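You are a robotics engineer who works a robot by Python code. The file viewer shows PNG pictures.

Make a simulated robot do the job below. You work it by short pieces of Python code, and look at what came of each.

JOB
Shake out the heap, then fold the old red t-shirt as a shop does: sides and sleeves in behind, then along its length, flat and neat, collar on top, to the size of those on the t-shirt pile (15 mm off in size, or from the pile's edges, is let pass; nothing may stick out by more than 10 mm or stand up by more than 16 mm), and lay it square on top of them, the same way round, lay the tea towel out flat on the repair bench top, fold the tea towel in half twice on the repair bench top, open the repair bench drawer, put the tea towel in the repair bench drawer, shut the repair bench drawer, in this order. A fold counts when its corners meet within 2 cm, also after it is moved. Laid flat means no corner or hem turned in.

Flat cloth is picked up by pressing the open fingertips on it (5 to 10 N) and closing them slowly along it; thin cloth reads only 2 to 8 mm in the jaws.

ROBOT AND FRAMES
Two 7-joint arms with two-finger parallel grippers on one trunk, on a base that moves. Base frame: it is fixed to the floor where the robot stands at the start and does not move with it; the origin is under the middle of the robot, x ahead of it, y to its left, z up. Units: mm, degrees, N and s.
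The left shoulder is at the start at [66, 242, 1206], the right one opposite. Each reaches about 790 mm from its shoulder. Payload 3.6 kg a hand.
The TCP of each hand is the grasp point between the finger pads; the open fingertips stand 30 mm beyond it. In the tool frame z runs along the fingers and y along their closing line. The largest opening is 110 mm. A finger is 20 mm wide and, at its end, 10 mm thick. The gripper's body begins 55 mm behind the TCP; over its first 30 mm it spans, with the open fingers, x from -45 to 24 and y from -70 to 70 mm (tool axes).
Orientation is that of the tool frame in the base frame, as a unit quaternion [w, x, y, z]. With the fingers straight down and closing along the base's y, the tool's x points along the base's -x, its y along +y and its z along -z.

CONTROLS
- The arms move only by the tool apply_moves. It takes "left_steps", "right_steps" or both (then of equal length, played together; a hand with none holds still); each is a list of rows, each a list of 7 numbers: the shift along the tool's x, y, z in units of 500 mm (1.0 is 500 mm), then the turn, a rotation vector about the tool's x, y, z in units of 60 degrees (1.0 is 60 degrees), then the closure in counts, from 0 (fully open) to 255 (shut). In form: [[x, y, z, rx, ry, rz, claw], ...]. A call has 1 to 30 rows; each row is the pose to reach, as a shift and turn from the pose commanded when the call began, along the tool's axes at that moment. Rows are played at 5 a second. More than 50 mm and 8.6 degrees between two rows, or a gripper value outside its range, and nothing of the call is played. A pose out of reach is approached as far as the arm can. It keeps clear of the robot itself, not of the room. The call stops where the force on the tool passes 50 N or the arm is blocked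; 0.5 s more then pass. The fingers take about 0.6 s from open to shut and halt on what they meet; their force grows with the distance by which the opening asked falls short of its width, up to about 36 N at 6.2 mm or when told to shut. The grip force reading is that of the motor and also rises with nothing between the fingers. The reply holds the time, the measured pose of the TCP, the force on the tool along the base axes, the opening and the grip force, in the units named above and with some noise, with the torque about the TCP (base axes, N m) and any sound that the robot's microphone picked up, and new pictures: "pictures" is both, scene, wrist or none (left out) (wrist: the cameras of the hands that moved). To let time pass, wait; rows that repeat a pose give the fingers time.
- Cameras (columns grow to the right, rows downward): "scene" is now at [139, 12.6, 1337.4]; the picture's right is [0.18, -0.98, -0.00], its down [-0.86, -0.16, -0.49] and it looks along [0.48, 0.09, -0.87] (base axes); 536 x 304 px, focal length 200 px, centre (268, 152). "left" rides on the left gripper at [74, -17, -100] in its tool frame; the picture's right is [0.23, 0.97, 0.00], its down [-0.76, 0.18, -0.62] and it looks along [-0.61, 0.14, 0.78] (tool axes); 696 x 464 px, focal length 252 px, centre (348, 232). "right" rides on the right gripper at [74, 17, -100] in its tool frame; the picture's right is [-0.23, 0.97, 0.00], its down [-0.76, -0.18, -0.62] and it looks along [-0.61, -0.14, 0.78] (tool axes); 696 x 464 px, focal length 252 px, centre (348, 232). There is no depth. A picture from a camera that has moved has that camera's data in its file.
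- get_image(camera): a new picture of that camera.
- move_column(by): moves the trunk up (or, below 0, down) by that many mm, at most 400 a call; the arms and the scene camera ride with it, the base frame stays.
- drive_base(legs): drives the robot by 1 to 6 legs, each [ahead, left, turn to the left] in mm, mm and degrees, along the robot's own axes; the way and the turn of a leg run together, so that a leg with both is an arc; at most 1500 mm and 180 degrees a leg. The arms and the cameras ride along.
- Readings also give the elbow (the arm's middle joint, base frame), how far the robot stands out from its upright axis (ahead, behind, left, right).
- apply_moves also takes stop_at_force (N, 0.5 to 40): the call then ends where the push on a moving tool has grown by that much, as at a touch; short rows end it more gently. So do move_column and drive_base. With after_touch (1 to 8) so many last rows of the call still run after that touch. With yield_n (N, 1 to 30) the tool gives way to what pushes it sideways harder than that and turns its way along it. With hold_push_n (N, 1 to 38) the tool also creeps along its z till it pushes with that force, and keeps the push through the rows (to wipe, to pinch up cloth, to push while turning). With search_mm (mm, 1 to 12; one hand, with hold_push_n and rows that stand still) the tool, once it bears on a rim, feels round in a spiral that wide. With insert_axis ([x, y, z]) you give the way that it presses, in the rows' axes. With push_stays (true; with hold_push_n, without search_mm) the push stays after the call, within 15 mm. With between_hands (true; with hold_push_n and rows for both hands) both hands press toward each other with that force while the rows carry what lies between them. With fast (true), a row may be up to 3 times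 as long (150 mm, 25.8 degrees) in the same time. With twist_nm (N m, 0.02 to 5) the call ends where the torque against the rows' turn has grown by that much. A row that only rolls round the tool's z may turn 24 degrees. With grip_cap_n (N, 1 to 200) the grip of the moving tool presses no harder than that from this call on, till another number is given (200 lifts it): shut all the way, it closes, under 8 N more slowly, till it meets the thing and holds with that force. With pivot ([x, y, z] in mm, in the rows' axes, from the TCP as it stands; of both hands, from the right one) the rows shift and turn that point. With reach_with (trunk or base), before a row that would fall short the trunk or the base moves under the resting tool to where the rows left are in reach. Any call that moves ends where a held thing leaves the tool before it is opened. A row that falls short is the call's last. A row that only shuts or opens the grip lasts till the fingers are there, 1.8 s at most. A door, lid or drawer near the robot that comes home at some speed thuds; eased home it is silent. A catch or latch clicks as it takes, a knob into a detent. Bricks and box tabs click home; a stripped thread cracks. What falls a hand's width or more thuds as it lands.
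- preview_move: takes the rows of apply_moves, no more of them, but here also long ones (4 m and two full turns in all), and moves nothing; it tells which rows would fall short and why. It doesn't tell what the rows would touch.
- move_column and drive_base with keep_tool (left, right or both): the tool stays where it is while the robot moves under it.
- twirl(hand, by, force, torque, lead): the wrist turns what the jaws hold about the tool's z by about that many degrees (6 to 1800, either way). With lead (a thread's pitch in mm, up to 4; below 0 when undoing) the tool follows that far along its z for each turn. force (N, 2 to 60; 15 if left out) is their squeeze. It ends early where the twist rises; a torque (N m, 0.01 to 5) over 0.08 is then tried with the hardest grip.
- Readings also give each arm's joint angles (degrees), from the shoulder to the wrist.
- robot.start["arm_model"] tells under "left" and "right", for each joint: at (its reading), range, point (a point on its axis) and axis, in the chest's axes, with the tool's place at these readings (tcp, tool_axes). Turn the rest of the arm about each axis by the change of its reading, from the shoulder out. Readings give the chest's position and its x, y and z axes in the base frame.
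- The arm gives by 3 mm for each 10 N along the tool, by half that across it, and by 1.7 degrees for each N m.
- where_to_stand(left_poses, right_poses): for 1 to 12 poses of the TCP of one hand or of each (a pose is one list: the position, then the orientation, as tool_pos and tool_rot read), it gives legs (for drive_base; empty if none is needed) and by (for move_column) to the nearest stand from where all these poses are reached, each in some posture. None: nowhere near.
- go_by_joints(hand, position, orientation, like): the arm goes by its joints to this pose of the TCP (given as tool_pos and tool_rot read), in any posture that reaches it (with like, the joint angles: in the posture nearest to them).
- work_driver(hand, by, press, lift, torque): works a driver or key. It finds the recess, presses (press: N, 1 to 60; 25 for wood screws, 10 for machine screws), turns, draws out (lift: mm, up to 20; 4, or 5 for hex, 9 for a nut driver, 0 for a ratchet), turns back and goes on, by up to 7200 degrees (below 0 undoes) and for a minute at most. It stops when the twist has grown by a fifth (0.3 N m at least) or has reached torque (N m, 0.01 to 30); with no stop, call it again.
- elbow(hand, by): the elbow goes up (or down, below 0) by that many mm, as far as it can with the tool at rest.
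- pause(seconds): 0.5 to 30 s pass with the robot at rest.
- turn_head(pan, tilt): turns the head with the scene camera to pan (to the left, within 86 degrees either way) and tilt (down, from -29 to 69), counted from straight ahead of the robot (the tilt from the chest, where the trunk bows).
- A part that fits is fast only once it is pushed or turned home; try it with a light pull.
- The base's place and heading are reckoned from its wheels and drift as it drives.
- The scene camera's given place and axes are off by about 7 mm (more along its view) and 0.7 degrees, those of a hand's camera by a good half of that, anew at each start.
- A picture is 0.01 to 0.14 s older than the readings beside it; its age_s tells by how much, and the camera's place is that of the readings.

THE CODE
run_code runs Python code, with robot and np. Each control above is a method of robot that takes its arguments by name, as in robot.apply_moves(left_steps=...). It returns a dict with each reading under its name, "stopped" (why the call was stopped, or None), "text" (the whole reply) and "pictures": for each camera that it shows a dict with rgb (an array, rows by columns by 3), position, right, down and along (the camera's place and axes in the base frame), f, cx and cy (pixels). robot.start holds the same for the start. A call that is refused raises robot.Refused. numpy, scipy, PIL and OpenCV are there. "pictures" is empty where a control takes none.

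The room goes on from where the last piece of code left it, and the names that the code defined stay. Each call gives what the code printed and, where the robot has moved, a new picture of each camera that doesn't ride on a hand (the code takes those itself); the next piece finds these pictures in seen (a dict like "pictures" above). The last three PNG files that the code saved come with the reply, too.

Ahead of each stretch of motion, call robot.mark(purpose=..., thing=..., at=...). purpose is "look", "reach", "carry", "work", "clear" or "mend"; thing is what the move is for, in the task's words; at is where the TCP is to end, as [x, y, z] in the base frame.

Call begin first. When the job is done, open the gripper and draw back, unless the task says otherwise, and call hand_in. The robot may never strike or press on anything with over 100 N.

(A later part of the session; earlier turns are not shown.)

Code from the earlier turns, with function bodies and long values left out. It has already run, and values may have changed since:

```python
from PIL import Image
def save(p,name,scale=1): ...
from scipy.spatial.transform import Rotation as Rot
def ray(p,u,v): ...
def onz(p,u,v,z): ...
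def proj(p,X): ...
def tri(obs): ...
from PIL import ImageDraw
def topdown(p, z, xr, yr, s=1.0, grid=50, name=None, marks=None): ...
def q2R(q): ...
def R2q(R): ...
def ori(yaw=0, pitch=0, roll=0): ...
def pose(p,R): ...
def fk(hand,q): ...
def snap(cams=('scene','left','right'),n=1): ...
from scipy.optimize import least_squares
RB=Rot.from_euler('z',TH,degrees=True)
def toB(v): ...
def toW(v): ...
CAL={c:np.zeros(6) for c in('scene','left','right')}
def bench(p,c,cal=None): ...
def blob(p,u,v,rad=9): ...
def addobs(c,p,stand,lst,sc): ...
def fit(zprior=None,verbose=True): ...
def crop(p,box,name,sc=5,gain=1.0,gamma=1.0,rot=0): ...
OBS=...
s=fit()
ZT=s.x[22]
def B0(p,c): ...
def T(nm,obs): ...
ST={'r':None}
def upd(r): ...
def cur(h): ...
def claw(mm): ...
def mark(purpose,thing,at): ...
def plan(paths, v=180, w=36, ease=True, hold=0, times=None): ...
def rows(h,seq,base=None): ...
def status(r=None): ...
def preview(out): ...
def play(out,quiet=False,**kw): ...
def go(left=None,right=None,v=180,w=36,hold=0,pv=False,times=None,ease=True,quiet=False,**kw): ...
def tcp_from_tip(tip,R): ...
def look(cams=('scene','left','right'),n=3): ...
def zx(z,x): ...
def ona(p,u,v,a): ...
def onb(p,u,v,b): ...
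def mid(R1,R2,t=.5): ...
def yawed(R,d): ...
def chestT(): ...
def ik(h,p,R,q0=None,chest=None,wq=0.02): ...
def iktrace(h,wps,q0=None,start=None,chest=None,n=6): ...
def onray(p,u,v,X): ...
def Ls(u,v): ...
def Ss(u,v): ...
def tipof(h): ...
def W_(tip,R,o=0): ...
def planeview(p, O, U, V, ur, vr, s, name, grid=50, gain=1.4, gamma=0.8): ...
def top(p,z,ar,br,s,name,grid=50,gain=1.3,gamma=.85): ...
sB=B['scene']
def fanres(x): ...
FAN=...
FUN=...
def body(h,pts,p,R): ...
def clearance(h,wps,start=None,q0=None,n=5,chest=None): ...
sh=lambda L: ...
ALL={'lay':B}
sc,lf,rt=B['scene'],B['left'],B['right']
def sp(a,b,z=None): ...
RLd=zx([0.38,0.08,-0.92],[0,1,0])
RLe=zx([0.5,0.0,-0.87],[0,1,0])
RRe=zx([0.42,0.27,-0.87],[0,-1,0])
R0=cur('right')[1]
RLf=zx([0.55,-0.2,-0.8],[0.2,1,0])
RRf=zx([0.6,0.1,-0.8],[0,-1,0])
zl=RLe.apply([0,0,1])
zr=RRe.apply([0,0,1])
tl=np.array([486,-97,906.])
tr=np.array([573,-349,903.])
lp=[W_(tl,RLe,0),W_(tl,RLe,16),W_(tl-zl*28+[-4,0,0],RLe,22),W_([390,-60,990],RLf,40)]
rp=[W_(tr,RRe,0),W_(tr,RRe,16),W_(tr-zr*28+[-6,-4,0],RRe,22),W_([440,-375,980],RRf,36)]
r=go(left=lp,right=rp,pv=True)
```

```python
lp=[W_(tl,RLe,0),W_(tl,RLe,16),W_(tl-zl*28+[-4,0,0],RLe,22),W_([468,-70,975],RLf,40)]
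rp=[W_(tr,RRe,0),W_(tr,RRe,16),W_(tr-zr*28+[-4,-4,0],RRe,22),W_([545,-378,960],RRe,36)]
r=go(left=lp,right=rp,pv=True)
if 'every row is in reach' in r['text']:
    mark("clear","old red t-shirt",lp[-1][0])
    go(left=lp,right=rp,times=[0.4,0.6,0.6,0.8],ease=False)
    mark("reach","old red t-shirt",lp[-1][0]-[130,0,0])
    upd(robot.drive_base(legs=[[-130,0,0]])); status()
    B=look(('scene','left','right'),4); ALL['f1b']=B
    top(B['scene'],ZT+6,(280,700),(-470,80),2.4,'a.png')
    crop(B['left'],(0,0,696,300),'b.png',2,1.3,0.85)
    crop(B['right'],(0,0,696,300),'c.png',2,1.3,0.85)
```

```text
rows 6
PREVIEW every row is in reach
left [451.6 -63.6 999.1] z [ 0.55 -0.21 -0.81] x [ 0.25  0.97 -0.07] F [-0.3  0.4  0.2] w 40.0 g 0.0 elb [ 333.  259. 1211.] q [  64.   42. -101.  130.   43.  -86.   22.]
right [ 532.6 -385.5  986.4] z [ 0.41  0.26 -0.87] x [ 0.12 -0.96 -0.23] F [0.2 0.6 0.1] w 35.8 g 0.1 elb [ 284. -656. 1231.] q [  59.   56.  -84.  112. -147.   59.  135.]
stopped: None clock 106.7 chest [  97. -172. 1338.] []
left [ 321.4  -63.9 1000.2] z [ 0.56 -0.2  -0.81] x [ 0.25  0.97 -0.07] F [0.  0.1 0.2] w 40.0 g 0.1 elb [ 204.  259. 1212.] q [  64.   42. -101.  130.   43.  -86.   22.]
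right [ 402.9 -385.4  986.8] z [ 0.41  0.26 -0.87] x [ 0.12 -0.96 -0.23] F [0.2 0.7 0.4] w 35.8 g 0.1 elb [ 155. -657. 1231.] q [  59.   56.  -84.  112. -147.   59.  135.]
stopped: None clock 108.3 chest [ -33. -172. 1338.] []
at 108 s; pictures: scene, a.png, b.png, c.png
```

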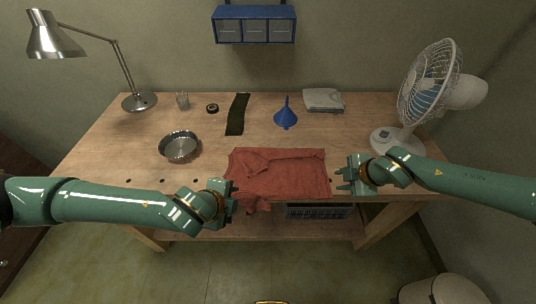

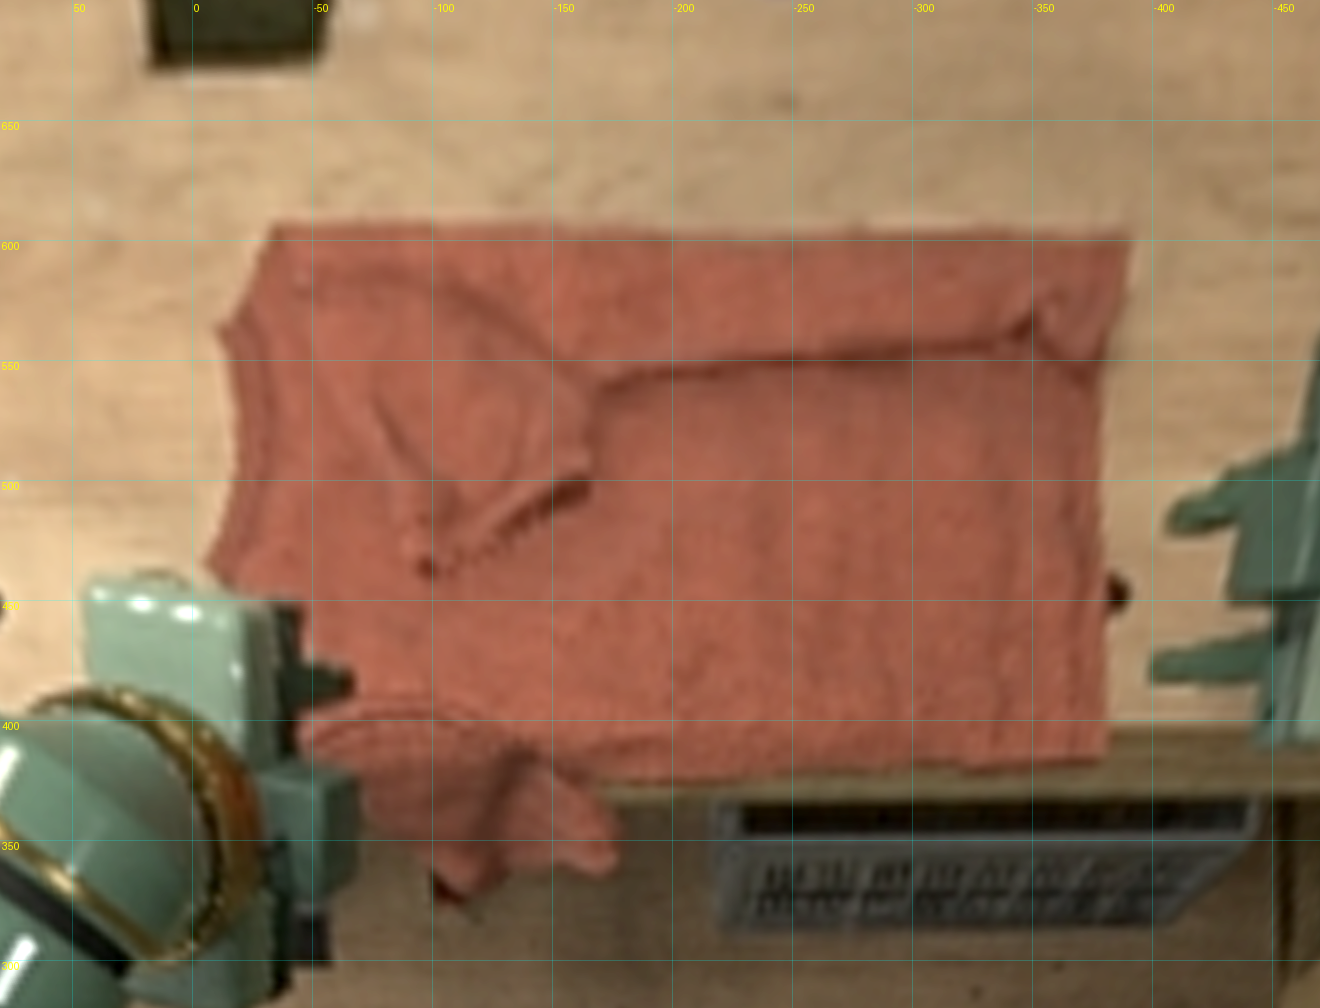

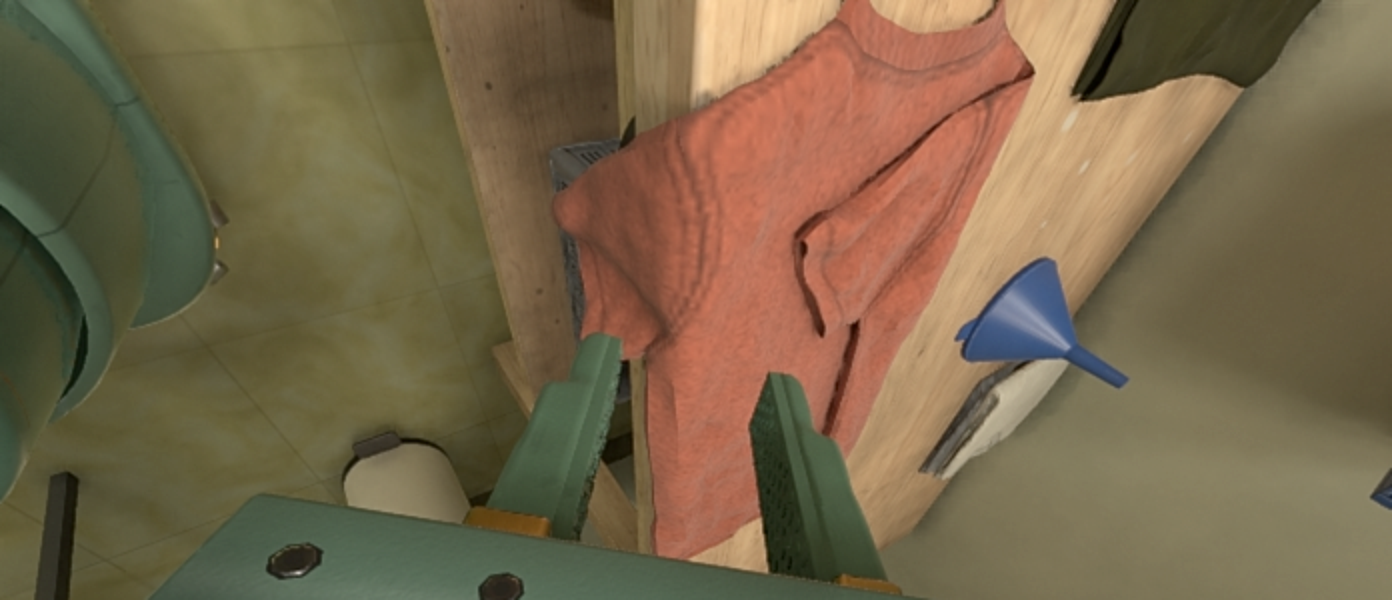

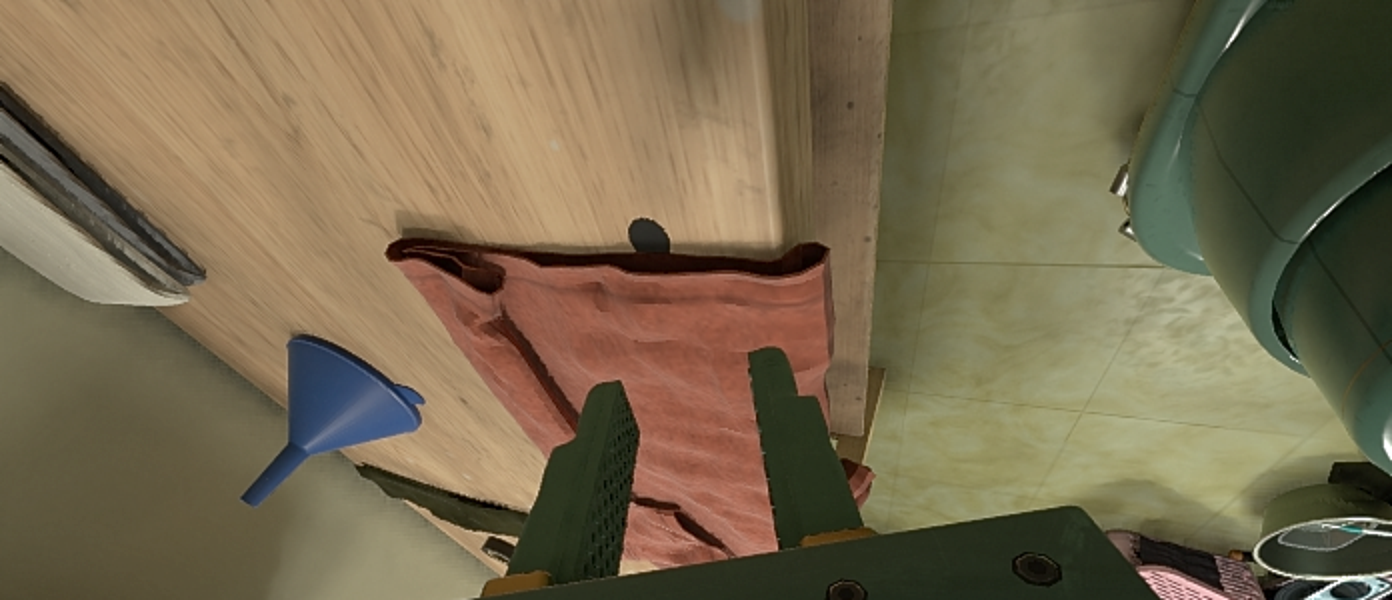

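```python
def autoobs(c,pb,stand,tolpx=6):
    a0,b0,ang,sp_,z=s.x[18:23]; n=0
    for i in range(10):
        X=np.array([a0+i*sp_*np.sin(np.radians(ang)),b0-i*sp_*np.cos(np.radians(ang)),z])
        w=(X-pb['position'])@pb['along']
        if w<50: continue
        u,v=proj(pb,X); rad=int(np.clip(pb['f']*10/w*2.0+3,6,30))
        b=blob(pb,u,v,rad)
        if b is None: continue
        b=blob(pb,b[0],b[1],rad)
        if b is None: continue
        u0,v0=int(b[0]-rad),int(b[1]-rad); wdw=pb['rgb'][v0:v0+2*rad+1,u0:u0+2*rad+1].astype(float)
        ring=np.r_[wdw[0],wdw[-1],wdw[:,0],wdw[:,-1]]
        ok=ring.mean(1).std()<14 and (ring[:,1]/ring[:,0]).min()>0.66 and (ring[:,1]/ring[:,0]).max()<0.92 and wdw[rad,rad].mean()<0.55*ring.mean()
        if ok and np.hypot(b[0]-u,b[1]-v)<tolpx*max(1,400/w): OBS.append((c,pb['raw'],stand,i,b[0],b[1])); n+=1
    return n
for k,st in(('lay',2),('f1',2),('f1b',3)):
    print(k,[autoobs(c,ALL[k][c],st) for c in('scene','left','right')])
print(autoobs('scene',sB,1))
s=fit()
r_=s.fun[:2*len(OBS)].reshape(-1,2); print([(o[0],o[2],o[3]) for o,e in zip(OBS,r_) if np.abs(e).max()>2])
sc,lf,rt=B['scene'],B['left'],B['right']
def sp(a,b,z=ZT+6): 
    u,v=proj(sc,[a,b,z]); return (sc,u,v)
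T('hem near corner',[sp(384,-381),(rt,826/2,248/2)])
T('hem fold corner',[sp(603,-391),(rt,388/2,252/2)])
T('sleeve top corner',[sp(325,-108),(lf,556/2,205/2)])
T('shoulder',[sp(388,-45),(lf,680/2,115/2)])
T('collar tip far',[sp(562,-10),(lf,1003/2,0)])
T('fold shoulder corner',[sp(606,-34),(lf,1033/2,72/2)])
T('underarm corner',[sp(338,-175),(rt,873/2,476/2)])
crop(sc,(225,180,295,230),'a.png',14,1.5,0.8)
crop(lf,(260,30,380,200),'b.png',6,1.3,0.85)
```

```text
lay [4, 0, 0]
f1 [1, 0, 0]
Traceback (most recent call last):
  File "code51", line 19, in <module>
    print(k,[autoobs(c,ALL[k][c],st) for c in('scene','left','right')])
             ~~~~~~~^^^^^^^^^^^^^^^^
  File "code51", line 14, in autoobs
    ring=np.r_[wdw[0],wdw[-1],wdw[:,0],wdw[:,-1]]
               ~~~^^^
IndexError: index 0 is out of bounds for axis 0 with size 0
at 108 s; pictures: none, as the robot has not moved
```

```python
_auto=autoobs
def autoobs(c,pb,stand,tolpx=6):
    a0,b0,ang,sp_,z=s.x[18:23]; n=0
    for i in range(10):
        try:
            X=np.array([a0+i*sp_*np.sin(np.radians(ang)),b0-i*sp_*np.cos(np.radians(ang)),z])
            w=(X-pb['position'])@pb['along']
            if w<50: continue
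            u,v=proj(pb,X); rad=int(np.clip(pb['f']*10/w*2.0+3,6,30))
            b=blob(pb,u,v,rad); b=blob(pb,b[0],b[1],rad)
            u0,v0=int(b[0]-rad),int(b[1]-rad); wdw=pb['rgb'][v0:v0+2*rad+1,u0:u0+2*rad+1].astype(float)
            ring=np.r_[wdw[0],wdw[-1],wdw[:,0],wdw[:,-1]]
            ok=ring.mean(1).std()<14 and (ring[:,1]/ring[:,0]).min()>0.66 and (ring[:,1]/ring[:,0]).max()<0.92 and wdw[rad,rad].mean()<0.55*ring.mean()
            if ok and np.hypot(b[0]-u,b[1]-v)<tolpx*max(1,400/w): OBS.append((c,pb['raw'],stand,i,b[0],b[1])); n+=1
        except Exception: pass
    return n
OBS=[o for o in OBS if o[2]!=3]
print([autoobs(c,ALL['f1b'][c],3) for c in('scene','left','right')],autoobs('scene',sB,1))
s=fit()
r_=s.fun[:2*len(OBS)].reshape(-1,2); print([(o[0],o[2],o[3]) for o,e in zip(OBS,r_) if np.abs(e).max()>2])
sc,lf,rt=B['scene'],B['left'],B['right']
def sp(a,b,z=ZT+6): 
    u,v=proj(sc,[a,b,z]); return (sc,u,v)
T('hem near corner',[sp(384,-381),(rt,826/2,248/2)])
T('hem fold corner',[sp(603,-391),(rt,388/2,252/2)])
T('sleeve top corner',[sp(325,-108),(lf,556/2,205/2)])
T('shoulder',[sp(388,-45),(lf,680/2,115/2)])
T('fold shoulder corner',[sp(606,-34),(lf,1033/2,72/2)])
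T('underarm corner',[sp(338,-175),(rt,873/2,476/2)])
crop(sc,(225,180,295,230),'a.png',14,1.5,0.8)
crop(lf,(260,30,380,200),'b.png',6,1.3,0.85)
```

```text
[1, 0, 0] 10
[[-3.57 -6.23 -0.69  0.71 -0.24 -0.31]
 [ 0.4  -0.1   3.35 -0.23  0.41 -0.72]
 [-1.53 -2.13  0.68  0.29 -0.37  0.13]] [ 4.5080e+02  3.3252e+02  7.3000e-01  1.1966e+02  8.8096e+02 -7.9000e-01
  1.2600e+00 -8.0000e-02 -5.0000e-02  9.0000e-02 -5.0000e-02 -7.1000e-01
 -1.5000e-01  1.0000e-02] 0.5112134691707289
sd [3.1 3.6 0.1 0.5 2.6]
[('scene', 2, 8)]
hem near corner [ 391.4 -382.5  887.5] [4.2, 4.2]
hem fold corner [ 592.3 -387.   907.5] [2.0, 2.0]
sleeve top corner [370.6 -97.5 790.5] [1.3, 1.3]
shoulder [403.8 -38.8 862.4] [0.6, 0.6]
fold shoulder corner [612.3 -31.8 886.9] [0.9, 0.9]
underarm corner [ 371.2 -174.1  835.8] [6.8, 6.8]
at 108 s; pictures: a.png, b.png
```

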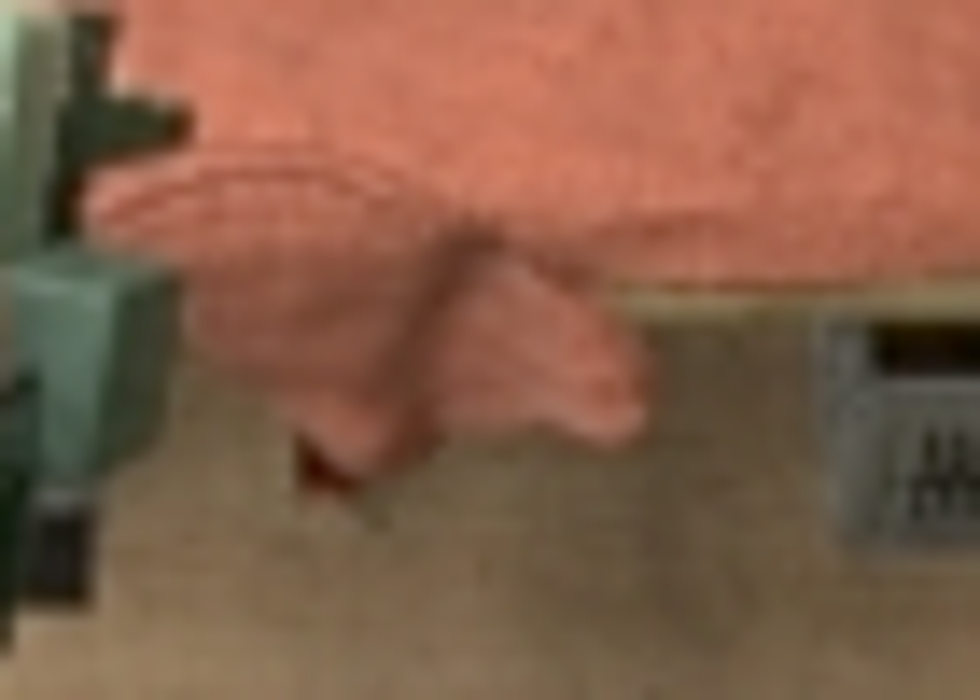

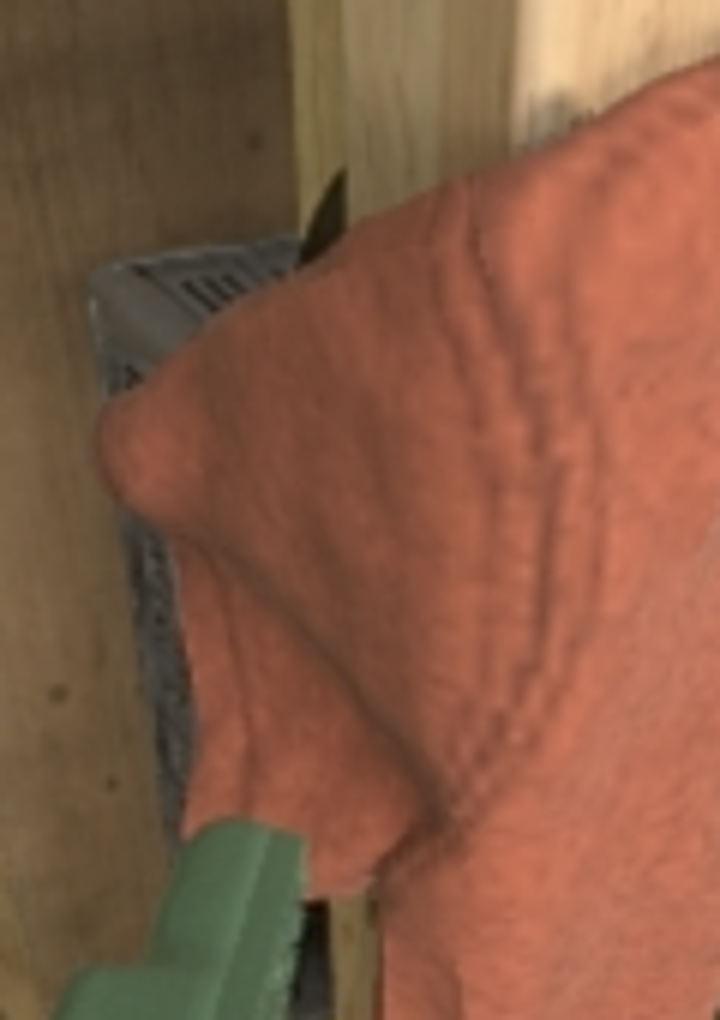

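```python
OBS=[o for o in OBS if not(o[0]=='scene' and o[2]==2 and o[3]==8)]
s=fit(880.0)
for i,c in enumerate(('scene','left','right')): CAL[c]=s.x[6*i:6*i+6]
ZT=880.0
def rb(P): return {c:bench(P[c]['raw'],c)|{'raw':P[c]['raw']} for c in P}
B=rb(ALL['f1b'])
top(B['scene'],ZT+5,(280,700),(-470,80),2.4,'a.png')
print('edge',[onz(B['right'],u/2,v/2,ZT).round(1) for u,v in[(762,10),(775,230)]],[onz(B['left'],u/2,v/2,ZT).round(1) for u,v in[(696,10),(693,90)]])
print('hem corner',onz(B['right'],827/2,252/2,ZT+6).round(1))
RLg=zx([0.5,-0.86,-0.12],[0,0,-1]); RRg=zx([0.7,0.12,-0.7],[0,-1,0])
Rm=mid(cur('left')[1],RLg)
lp=[([295,-20,925],Rm,40),([318,2,832],RLg,40)]
rp=[W_([375,-380,945],mid(cur('right')[1],RRg),32),W_([358,-368,890],RRg,30)]
iktrace('left',lp);iktrace('right',rp)
r=go(left=lp,right=rp,pv=True)
```

```text
[[-3.26 -5.93 -0.31  0.69 -0.24 -0.33]
 [ 0.18 -0.53  3.78 -0.22  0.42 -0.74]
 [-1.72 -2.42  1.16  0.3  -0.39  0.11]] [ 4.5053e+02  3.3221e+02  7.4000e-01  1.1966e+02  8.8026e+02 -7.2000e-01
  1.2600e+00 -8.0000e-02  4.1000e-01  6.1000e-01 -0.0000e+00 -6.9000e-01
 -9.0000e-02  1.0000e-02] 0.36577899687634274
sd [3.1 3.2 0.1 0.3 0.9]
edge [array([ 415.1, -443.7,  880. ]), array([ 417.5, -381.7,  880. ])] [array([398. ,  -5.9, 880. ]), array([398.7, -28. , 880. ])]
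hem corner [ 397.2 -377.3  886. ]
left [295 -20 925] q [ 35.  59. -86. 115.  -2. -17.  28.] err 0.0 elb [  85.  323. 1184.] wr [ 203.  104. 1036.]
left [318   2 832] q [ 16.  37. -65.  61. -11.  56.  11.] err 0.0 elb [  61.  236. 1084.] wr [223. 165. 855.]
right [ 358. -386.  969.] q [  46.   60.  -78.  120. -164.   59.  142.] err 18.4 elb [ 116. -670. 1210.] wr [ 269. -438. 1129.]
right [ 337. -372.  911.] q [ -17.  -23.   19.  113. -164.   56.   26.] err 34.8 elb [ -83. -301. 1054.] wr [ 179. -415. 1009.]
rows 12
PREVIEW right hand would fall short: row 4, 5, 6, 7, 8, 9, 10, 11, 12 (row 4: joint 5 at its end (1 is at the shoulder); short by 4.0 mm and 1.0 degrees; another posture of the arm reaches the last pose; with reach_with the robot looks for a place from which the rows are in reach)
at 108 s; pictures: scene, a.png
```

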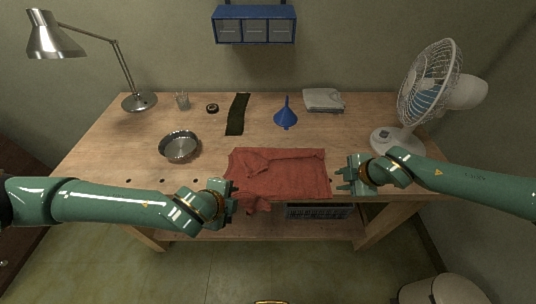

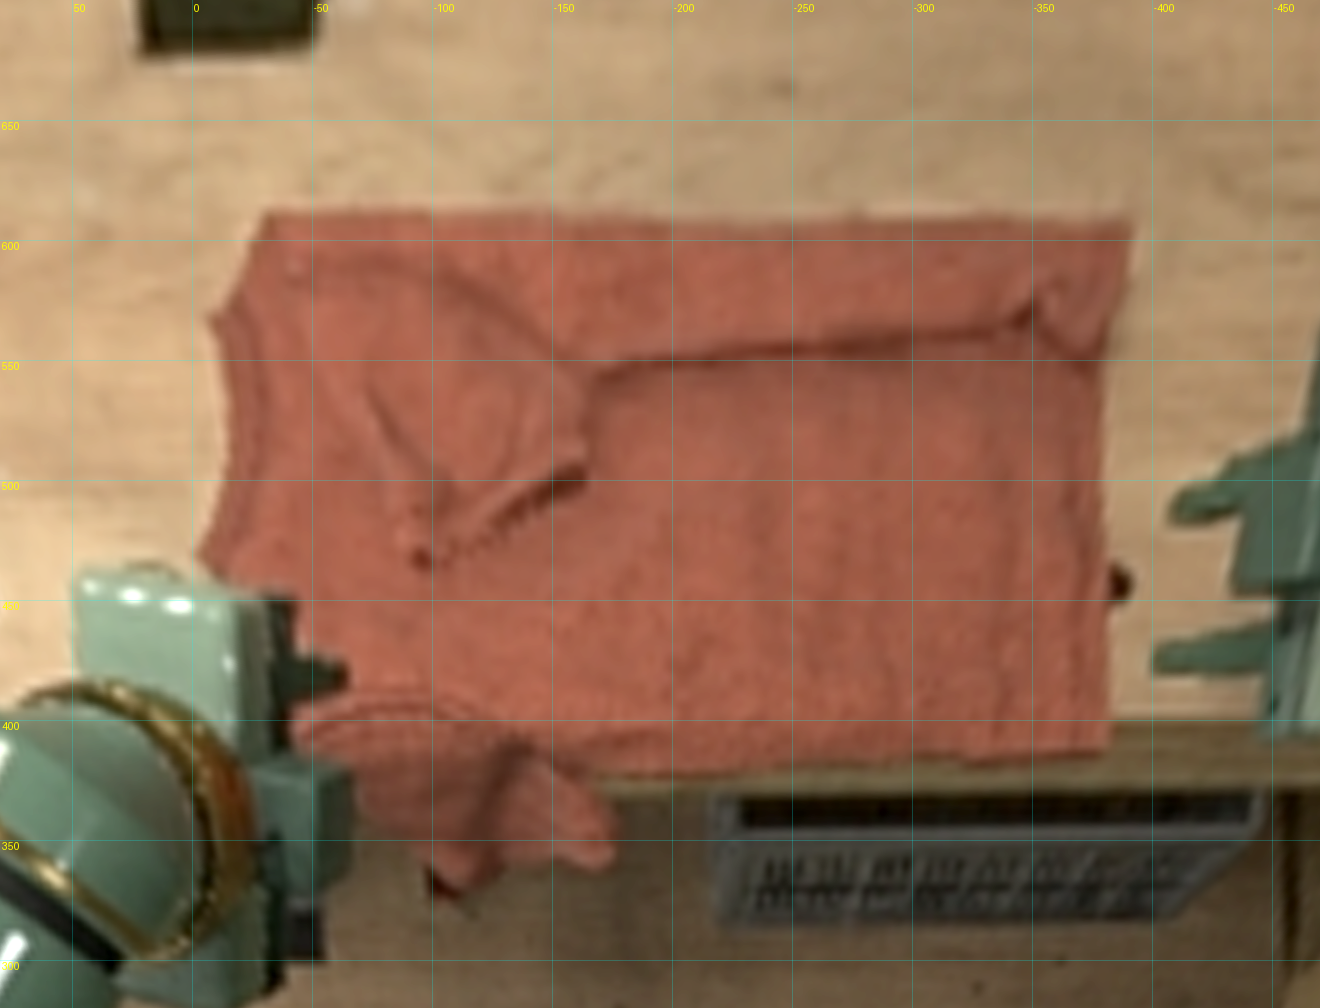

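```python
print('hole by right',onz(B['right'],649/2,238/2,ZT).round(1),B['right']['position'].round())
for z in [(0.7,-0.15,-0.7),(0.6,-0.2,-0.78),(0.55,0,-0.83),(0.6,0.4,-0.7),(0.45,0.55,-0.7),(0,0.7,-0.7),(0.2,0.7,-0.7)]:
    x=[0,-1,0] if z[1]<0.3 else [-z[1],z[0],0] if z[0]<0.3 else [z[1],-z[0],0]
    R_=zx(z,x); print(z,x)
    rp=[W_([385,-385,945],mid(cur('right')[1],R_),32),W_([390,-368,888],R_,30)]
    q=iktrace('right',rp[1:]); r=go(right=rp,pv=True)
```

```text
hole by right [ 471.7 -377.7  880. ] [ 357. -484. 1046.]
(0.7, -0.15, -0.7) [0, -1, 0]
right [ 369. -364.  909.] q [  83.   29. -129.  104. -164.   77.  172.] err 60.7 elb [ 264. -543. 1272.] wr [ 304. -327. 1084.]
rows 5
PREVIEW right hand would fall short: row 2, 3, 4, 5 (row 2: joint 5 at its end (1 is at the shoulder); short by 13.0 mm and 5.0 degrees; another posture of the arm reaches the last pose; with reach_with the robot looks for a place from which the rows are in reach)
(0.6, -0.2, -0.78) [0, -1, 0]
right [ 372. -362.  911.] q [  83.   27. -129.  104. -164.   80.  172.] err 37.6 elb [ 268. -535. 1270.] wr [ 302. -318. 1082.]
rows 5
PREVIEW right hand would fall short: row 2, 3, 4, 5 (row 2: joint 5 at its end (1 is at the shoulder); short by 9.0 mm and 3.0 degrees; another posture of the arm reaches the last pose; with reach_with the robot looks for a place from which the rows are in reach)
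(0.55, 0, -0.83) [0, -1, 0]
right [ 373. -368.  913.] q [  81.   38. -125.  107. -164.   62.  172.] err 26.6 elb [ 238. -587. 1269.] wr [ 300. -370. 1088.]
rows 3
PREVIEW right hand would fall short: row 2, 3 (row 2: joint 5 at its end (1 is at the shoulder); short by 24.0 mm and 5.0 degrees; another posture of the arm reaches the last pose; with reach_with the robot looks for a place from which the rows are in reach)
(0.6, 0.4, -0.7) [0.4, -0.6, 0]
right [ 372. -380.  909.] q [  15.   50.  -50.  107. -164.   38.  102.] err 0.0 elb [  52. -638. 1129.] wr [ 259. -456. 1041.]
rows 6
PREVIEW every row is in reach
(0.45, 0.55, -0.7) [0.55, -0.45, 0]
right [ 376. -385.  909.] q [  57.   57. -102.  100. -142.   11.  108.] err 0.0 elb [ 141. -661. 1221.] wr [ 291. -489. 1042.]
rows 7
PREVIEW every row is in reach
(0, 0.7, -0.7) [-0.7, 0, 0]
right [ 390. -389.  909.] q [ 40.  46. -62.  75. -90.  67. 165.] err 0.0 elb [ 142. -619. 1159.] wr [ 390. -523. 1044.]
rows 16
PREVIEW every row is in reach
(0.2, 0.7, -0.7) [-0.7, 0.2, 0]
right [ 384. -389.  909.] q [  12.   26.  -11.   86. -135.   87.  172.] err 0.0 elb [  59. -547. 1064.] wr [ 346. -520. 1040.]
rows 17
PREVIEW every row is in reach
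at 108 s; pictures: scene
```

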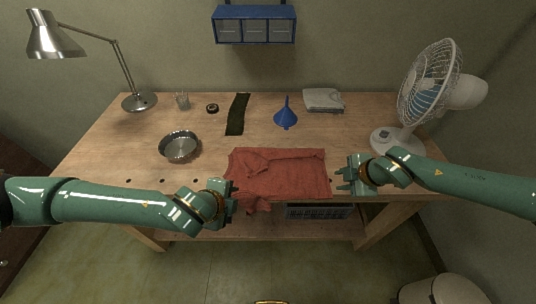

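```python
def fingerpts(h,r=None,w=None):
    r=r or ST['r']; p,R=toB(r[h+'_tool_pos']),RB.inv()*q2R(r[h+'_tool_rot']); w=r[h+'_gripper_width'] if w is None else w
    return np.array([p+R.apply([x,sy*w/2,z]) for sy in(-1,1) for x in(10,-10) for z in (30,0)])
def overlay(pb,pts,box,name,sc=6,pts2=None,gain=1.5):
    a=np.clip(pb['rgb']/255*gain,0,1)**.8
    im=Image.fromarray((a*255).astype(np.uint8)).crop(box); im=im.resize((int(im.width*sc),int(im.height*sc)),Image.BICUBIC); d=ImageDraw.Draw(im)
    for P,col in((pts,(255,255,0)),(pts2,(255,0,255))):
        if P is None: continue
        for u,v in P:
            x,y=(u-box[0])*sc,(v-box[1])*sc; d.ellipse([x-4,y-4,x+4,y+4],outline=col,width=2)
    im.save(name)
for h,nm in(('left','a.png'),('right','b.png')):
    F=fingerpts(h); overlay(B[h],proj(B[h],F),(260,150,440,280),nm,7,proj(bench(B[h]['raw'],h,np.zeros(6)),F))
F=fingerpts('right'); overlay(B['scene'],proj(B['scene'],F),(320,150,390,205),'c.png',14)
```

```text
at 108 s; pictures: a.png, b.png, c.png
```

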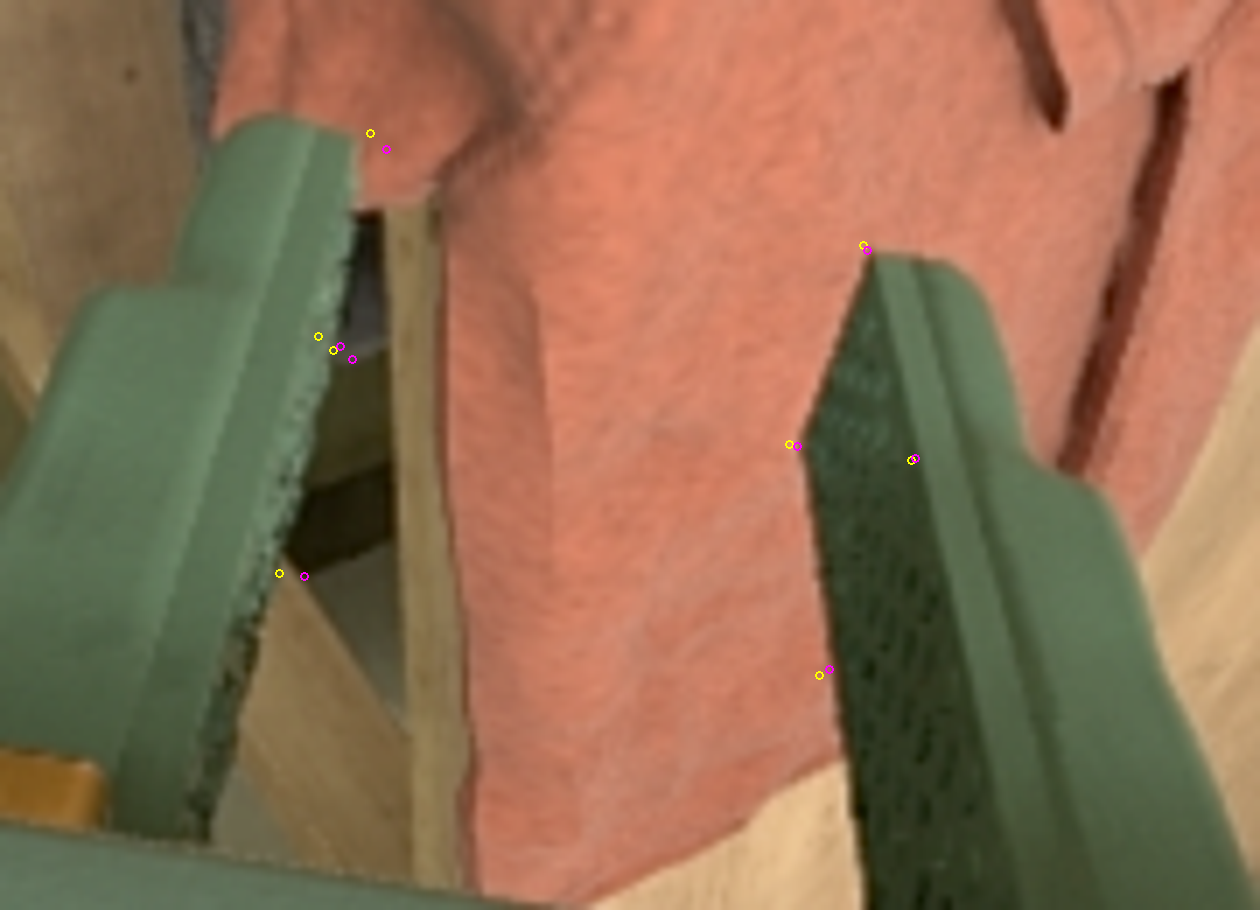

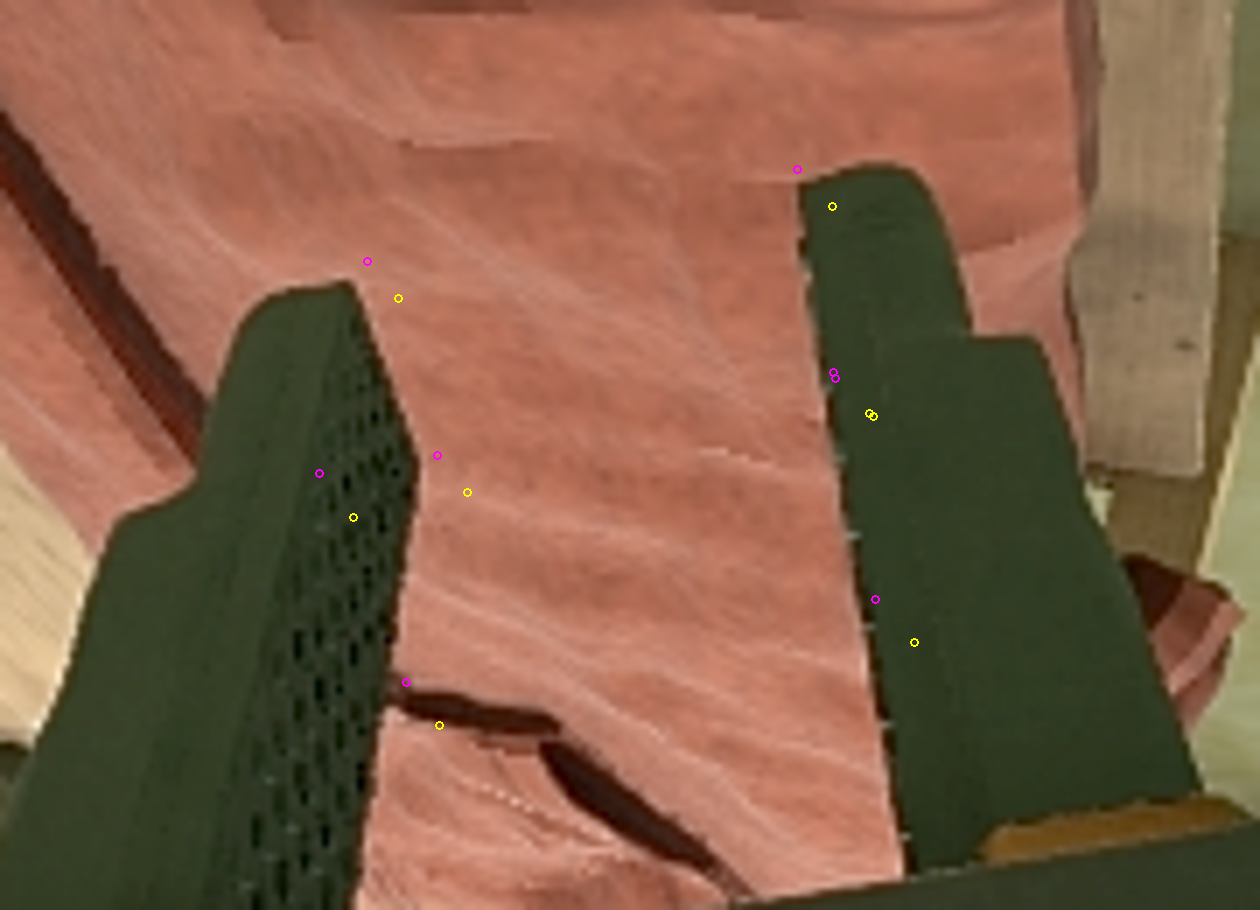

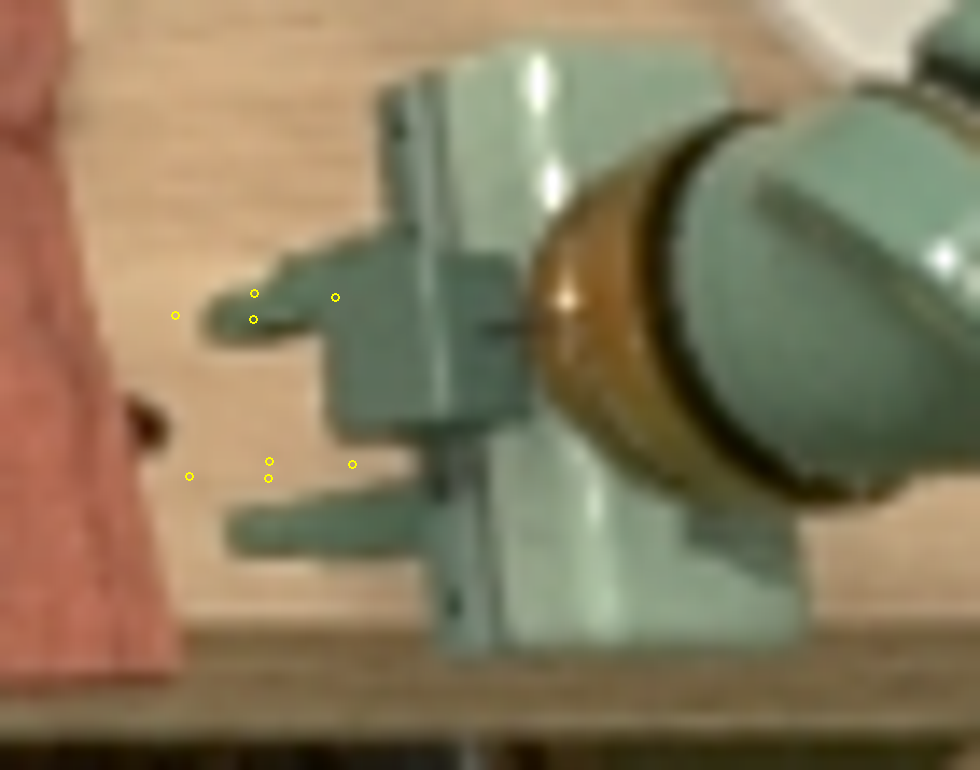

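```python
status()
FOBS=[]
for h,lst in(('left',[(-1,10,355,137),(1,10,872,252),(1,-10,805,440)]),('right',[(-1,10,350,282),(-1,-10,419,462),(1,10,799,185)])):
    p,R=cur(h); w=ST['r'][h+'_gripper_width']+1.6
    for sy,x,u,v in lst: FOBS.append((h,B[h]['raw'],p+R.apply([x,sy*w/2,30]),260+u/7,150+v/7,0.7))
p,R=cur('right'); w=37.4
FOBS.append(('scene',B['scene']['raw'],p+R.apply([-10,-w/2-5,30]),320+200/14,150+322/14,1.2))
FOBS.append(('scene',B['scene']['raw'],p+R.apply([-10,w/2+5,30]),320+225/14,150+535/14,1.2))
OBS.append(('right',B['right']['raw'],3,6,649/2,240/2))
def fit2():
    ns=max(o[2] for o in OBS); pics=[]
    for o in OBS:
        if o[0]!='scene' and not any(o[1] is q for q in pics): pics.append(o[1])
    n0=23+3*ns
    def res(x):
        r=[]; a0,b0,ang,sp_,z=x[18:23]
        for c,p,st,i,u,v in OBS:
            k=x[6*['scene','left','right'].index(c):][:6]
            X=np.array([a0+i*sp_*np.sin(np.radians(ang)),b0-i*sp_*np.cos(np.radians(ang)),z])
            if st!=1:
                j=23+3*(0 if st==0 else st-1); d=x[j:j+3]; X=Rot.from_euler('z',d[2],degrees=True).apply(X)+[d[0],d[1],0]
            pb=bench(p,c,k)
            if c!='scene':
                j=n0+6*[q is p for q in pics].index(True); e=x[j:j+6]
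                X=pb['position']+Rot.from_rotvec(np.radians(e[3:])).apply(X-pb['position'])+e[:3]
            r+=list((proj(pb,X)-[u,v])/(0.4 if c=='scene' else 1.0))
        for c,p,X,u,v,sd in FOBS:
            r+=list((proj(bench(p,c,x[6*['scene','left','right'].index(c):][:6]),X)-[u,v])/sd)
        r+=list(x[0:6]/[4,4,6,.5,.5,.5])+list(x[6:12]/[2.5,2.5,3,.3,.3,.3])+list(x[12:18]/[2.5,2.5,3,.3,.3,.3])
        r+=list(x[23:n0]/np.tile([5,5,.4],ns))+list(x[n0:]/np.tile([2.5,2.5,2.5,.4,.4,.4],len(pics)))
        r.append((sp_-120)/0.3)
        return np.array(r)
    x0=np.r_[np.zeros(18),450,330,0,120,880,np.zeros(3*ns+6*len(pics))]
    s_=least_squares(res,x0); np.set_printoptions(suppress=True)
    print(s_.x[:18].reshape(3,6).round(2),s_.x[18:n0].round(2),s_.x[n0:].reshape(-1,6).round(1),np.sqrt(np.mean(s_.fun**2)),sep='\n')
    return s_
s=fit2()
for i,c in enumerate(('scene','left','right')): CAL[c]=s.x[6*i:6*i+6]
B=rb(ALL['f1b']); ZT=round(s.x[22],1)
print('hole',onz(B['right'],649/2,240/2,ZT).round(1),'edge',onz(B['right'],775/2,230/2,ZT).round(1),onz(B['left'],693/2,45,ZT).round(1),'corner',onz(B['right'],827/2,252/2,ZT+6).round(1))
top(B['scene'],ZT+5,(280,700),(-470,80),2.4,'a.png')
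```

```text
left [ 321.4  -63.9 1000.2] z [ 0.56 -0.2  -0.81] x [ 0.25  0.97 -0.07] F [0.  0.1 0.2] w 40.0 g 0.1 elb [ 204.  259. 1212.] q [  64.   42. -101.  130.   43.  -86.   22.]
right [ 402.9 -385.4  986.8] z [ 0.41  0.26 -0.87] x [ 0.12 -0.96 -0.23] F [0.2 0.7 0.4] w 35.8 g 0.1 elb [ 155. -657. 1231.] q [  59.   56.  -84.  112. -147.   59.  135.]
stopped: None clock 108.3 chest [ -33. -172. 1338.] []
[[-6.98 -8.26 -2.02  0.78 -0.26 -0.33]
 [ 0.56 -0.22  2.89 -0.11  0.16 -0.17]
 [ 0.98 -0.88 -0.89  0.06 -0.08  0.05]]
[452.11 337.     0.76 119.84 882.54  -0.08   0.85  -0.09   0.67   0.54
  -0.01   1.07  -0.44   0.17]
[[-1.6 -1.8 -1.5 -0.   0.3 -0.6]
 [-0.   0.1  1.   0.  -0.1  0.2]
 [ 0.3 -0.3 -0.3 -0.1 -0.1 -0.1]
 [ 0.3  0.   0.3  0.  -0.1  0.2]
 [ 0.8  1.9  1.8  0.2 -0.1  0.1]]
0.45169131996997086
hole [ 466.8 -376.6  882.5] edge [ 412.7 -381.7  882.5] [398.1 -26.6 882.5] corner [ 392.6 -377.6  888.5]
at 108 s; pictures: a.png
```

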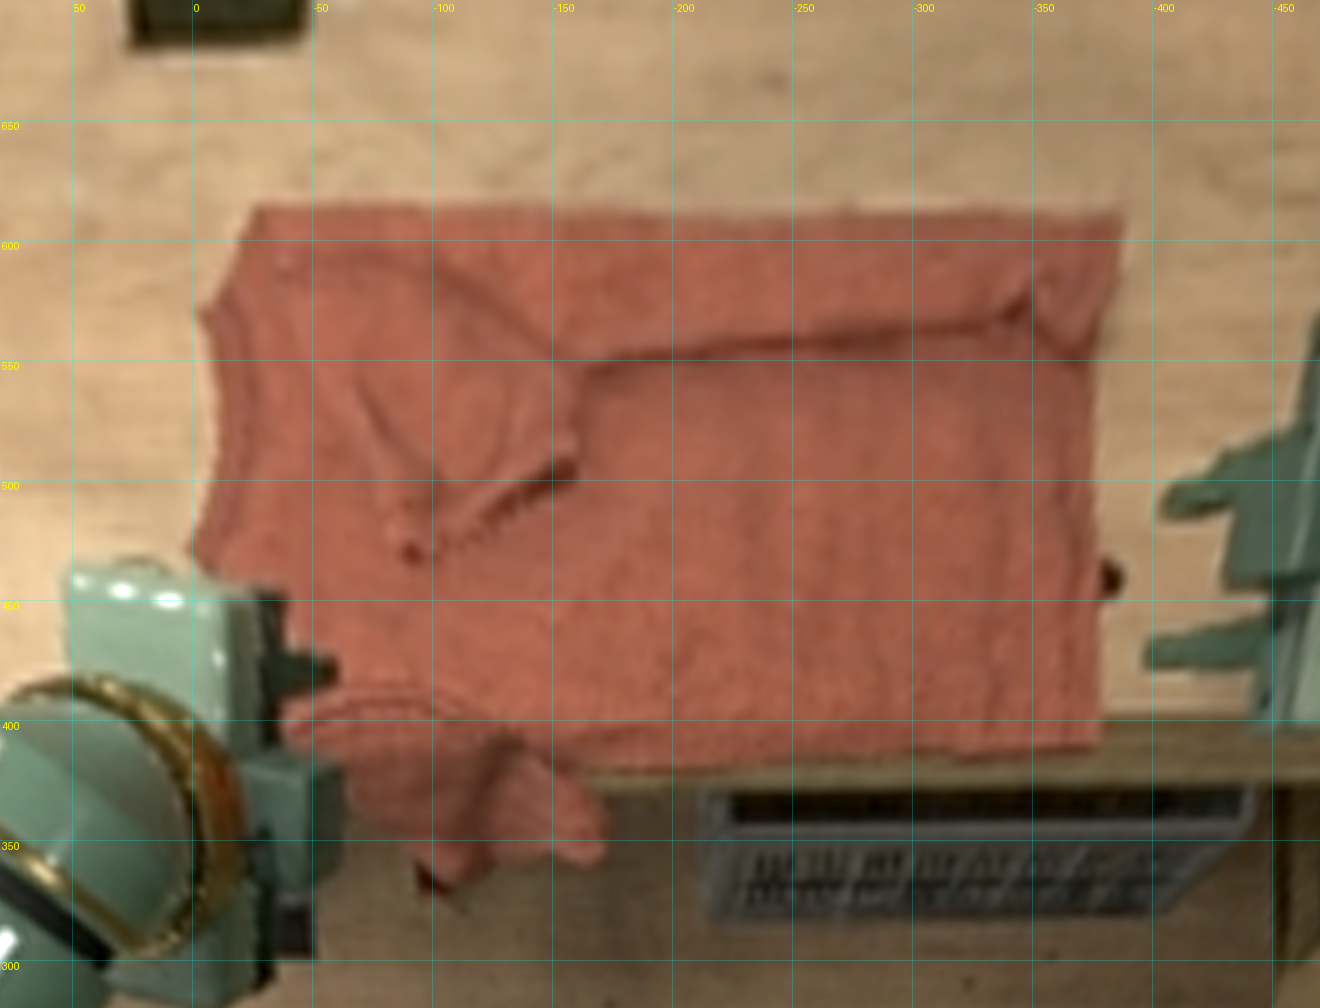

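```python
RLg=zx([0.5,-0.86,-0.12],[0,0,-1]); RRg=zx([0.55,0.42,-0.72],[0,-1,0])
Rm=mid(cur('left')[1],RLg)
lp=[([295,-20,925],Rm,40),([318,2,832],RLg,40)]
rp=[W_([378,-378,940],mid(cur('right')[1],RRg),32),W_([362,-366,895],RRg,30)]
L3=zx([0.3,-0.92,-0.25],[-0.8,0,-0.6]); L4=zx([0.15,-0.88,-0.45],[-0.9,0,0.3]); L5=zx([0.05,-0.75,-0.65],[-0.45,-0.6,0.65]); L6=zx([0,-0.68,-0.73],[-0.1,-0.73,0.68])
lf_=[W_([372,-105,815],RLg,0),W_([318,-105,875],L3,0),W_([345,-105,960],L4,0),W_([445,-105,995],L5,0),W_([555,-105,915],L6,0)]
R4=zx([0.3,0.42,-0.85],[0,-1,0]); R5=zx([0,0.42,-0.9],[0,-1,0]); R6=zx([-0.35,0.35,-0.87],[0,-1,0])
rf_=[W_([405,-362,886],RRg,0),W_([406,-362,895],RRg,0),W_([420,-362,915],R4,0),W_([448,-362,925],R5,0),W_([480,-362,903],R6,0)]
clearance('left',lp+lf_,n=8);clearance('right',rp+rf_)
r=go(left=lp+lf_,right=rp+rf_,pv=True)
```

```text
Traceback (most recent call last):
  File "code57", line 10, in <module>
    clearance('left',lp+lf_,n=8);clearance('right',rp+rf_)
    ~~~~~~~~~^^^^^^^^^^^^^^^^^^^
  File "code42", line 32, in clearance
    m[2]=min(m[2],min(c[2]-r_-ZT for c,r_ in bd[:-1] if c[0]>380-r_))
                  ~~~^^^^^^^^^^^^^^^^^^^^^^^^^^^^^^^^^^^^^^^^^^^^^^^
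ValueError: min() iterable argument is empty
at 108 s; pictures: none, as the robot has not moved
```

```python
def boxd(c,lo,hi):
    d=np.maximum(np.maximum(np.array(lo)-c,c-np.array(hi)),0); return np.linalg.norm(d)
def clearance(h,wps,start=None,q0=None,n=5,chest=None):
    p0,R0=cur(h) if start is None else start; q=q0
    for w_ in wps:
        m=[1e9]*4
        for t in np.linspace(0,1,n+1)[1:]:
            p=p0+(np.array(w_[0])-p0)*t;R=mid(R0,w_[1],t)
            q,e,pts=ik(h,p,R,q,chest); bd=body(h,pts,p,R)
            m[0]=min(m[0],min(np.linalg.norm(FAN-c,axis=1).min()-r_ for c,r_ in bd))
            m[1]=min(m[1],min(np.linalg.norm(FUN-c,axis=1).min()-r_ for c,r_ in bd))
            m[2]=min(m[2],min(min(boxd(c,[400,-850,842],[1005,620,ZT]),boxd(c,[415,-700,740],[1005,500,850]))-r_ for c,r_ in bd[:-1]))
            m[3]=min(m[3],min(min(boxd(c,[865,-265,1175],[1020,55,1290]),boxd(c,[1015,-1500,0],[1100,1500,2500]),boxd(c,[525,120,880],[690,285,925]))-r_ for c,r_ in bd))
        print(h,np.round(w_[0]),'q',q.round(),'err',round(e,1),'elb',pts[3].round(),'fan/funnel/bench/other',np.round(m))
        p0,R0=np.array(w_[0],float),w_[1]
    return q
clearance('left',lp+lf_,n=8);clearance('right',rp+rf_)
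r=go(left=lp+lf_,right=rp+rf_,pv=True)
```

```text
left [295 -20 925] q [ 35.  59. -86. 115.  -3. -17.  28.] err 0.0 elb [  86.  323. 1184.] fan/funnel/bench/other [545. 419. 107. 206.]
left [318   2 832] q [ 16.  37. -64.  61. -12.  56.  11.] err 0.0 elb [  59.  236. 1083.] fan/funnel/bench/other [621. 439.  43. 171.]
left [357. -79. 819.] q [ 22.  23. -65.  50. -13.  52.  13.] err 0.0 elb [  95.  169. 1062.] fan/funnel/bench/other [543. 370.   4. 166.]
left [309. -77. 883.] q [ 34.  43. -88.  83.   2.  33.  69.] err 0.0 elb [ 116.  261. 1127.] fan/funnel/bench/other [545. 374.   5. 169.]
left [340. -79. 974.] q [  77.   45. -124.  100.   21.   20.  130.] err 0.0 elb [ 209.  273. 1257.] fan/funnel/bench/other [543. 391.  34. 184.]
left [ 443.  -82. 1015.] q [ 100.   26. -147.   89.   42.   27.  172.] err 27.8 elb [ 274.  190. 1351.] fan/funnel/bench/other [506. 312.  67. 166.]
left [555. -85. 937.] q [  88.   14. -147.   67.   71.   18.  172.] err 83.8 elb [ 289.  129. 1289.] fan/funnel/bench/other [484. 204.  60. 107.]
right [ 363. -388.  964.] q [  49.   62.  -83.  117. -159.   47.  145.] err 0.0 elb [ 115. -675. 1220.] fan/funnel/bench/other [193. 333. 129. 454.]
right [ 345. -379.  917.] q [  17.   55.  -56.  112. -164.   38.  134.] err 0.0 elb [  54. -657. 1151.] fan/funnel/bench/other [221. 359.  98. 504.]
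right [ 388. -375.  908.] q [  25.   51.  -59.  103. -156.   36.  128.] err 0.0 elb [  84. -639. 1143.] fan/funnel/bench/other [223. 323.  62. 489.]
right [ 389. -375.  917.] q [  26.   51.  -59.  104. -156.   38.  128.] err 0.0 elb [  85. -642. 1147.] fan/funnel/bench/other [219. 322.  63. 489.]
right [ 411. -375.  941.] q [  42.   50.  -65.   98. -131.   56.  112.] err 0.0 elb [ 137. -634. 1173.] fan/funnel/bench/other [176. 308.  70. 441.]
right [ 448. -375.  952.] q [  55.   39.  -69.   76. -116.   79.   95.] err 0.0 elb [ 200. -589. 1189.] fan/funnel/bench/other [113. 258.  89. 377.]
right [ 490. -372.  929.] q [  68.    8.  -79.   11. -114.  104.   61.] err 11.9 elb [ 274. -427. 1215.] fan/funnel/bench/other [101. 184.  58. 323.]
rows 39
PREVIEW left hand would fall short: row 26, 27, 30 (row 26: joint 3, 7 at its end (1 is at the shoulder); short by 18.0 mm and 8.0 degrees; the last pose is in reach with the trunk moved by -150.0 mm; with reach_with the robot looks for a place from which the rows are in reach)
right hand would fall short: row 30 (row 30: the arm is stretched; short by 9.0 mm and 3.0 degrees; the last pose is in reach with the trunk moved by -150.0 mm; with reach_with the robot looks for a place from which the rows are in reach)
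at 108 s; pictures: scene
```

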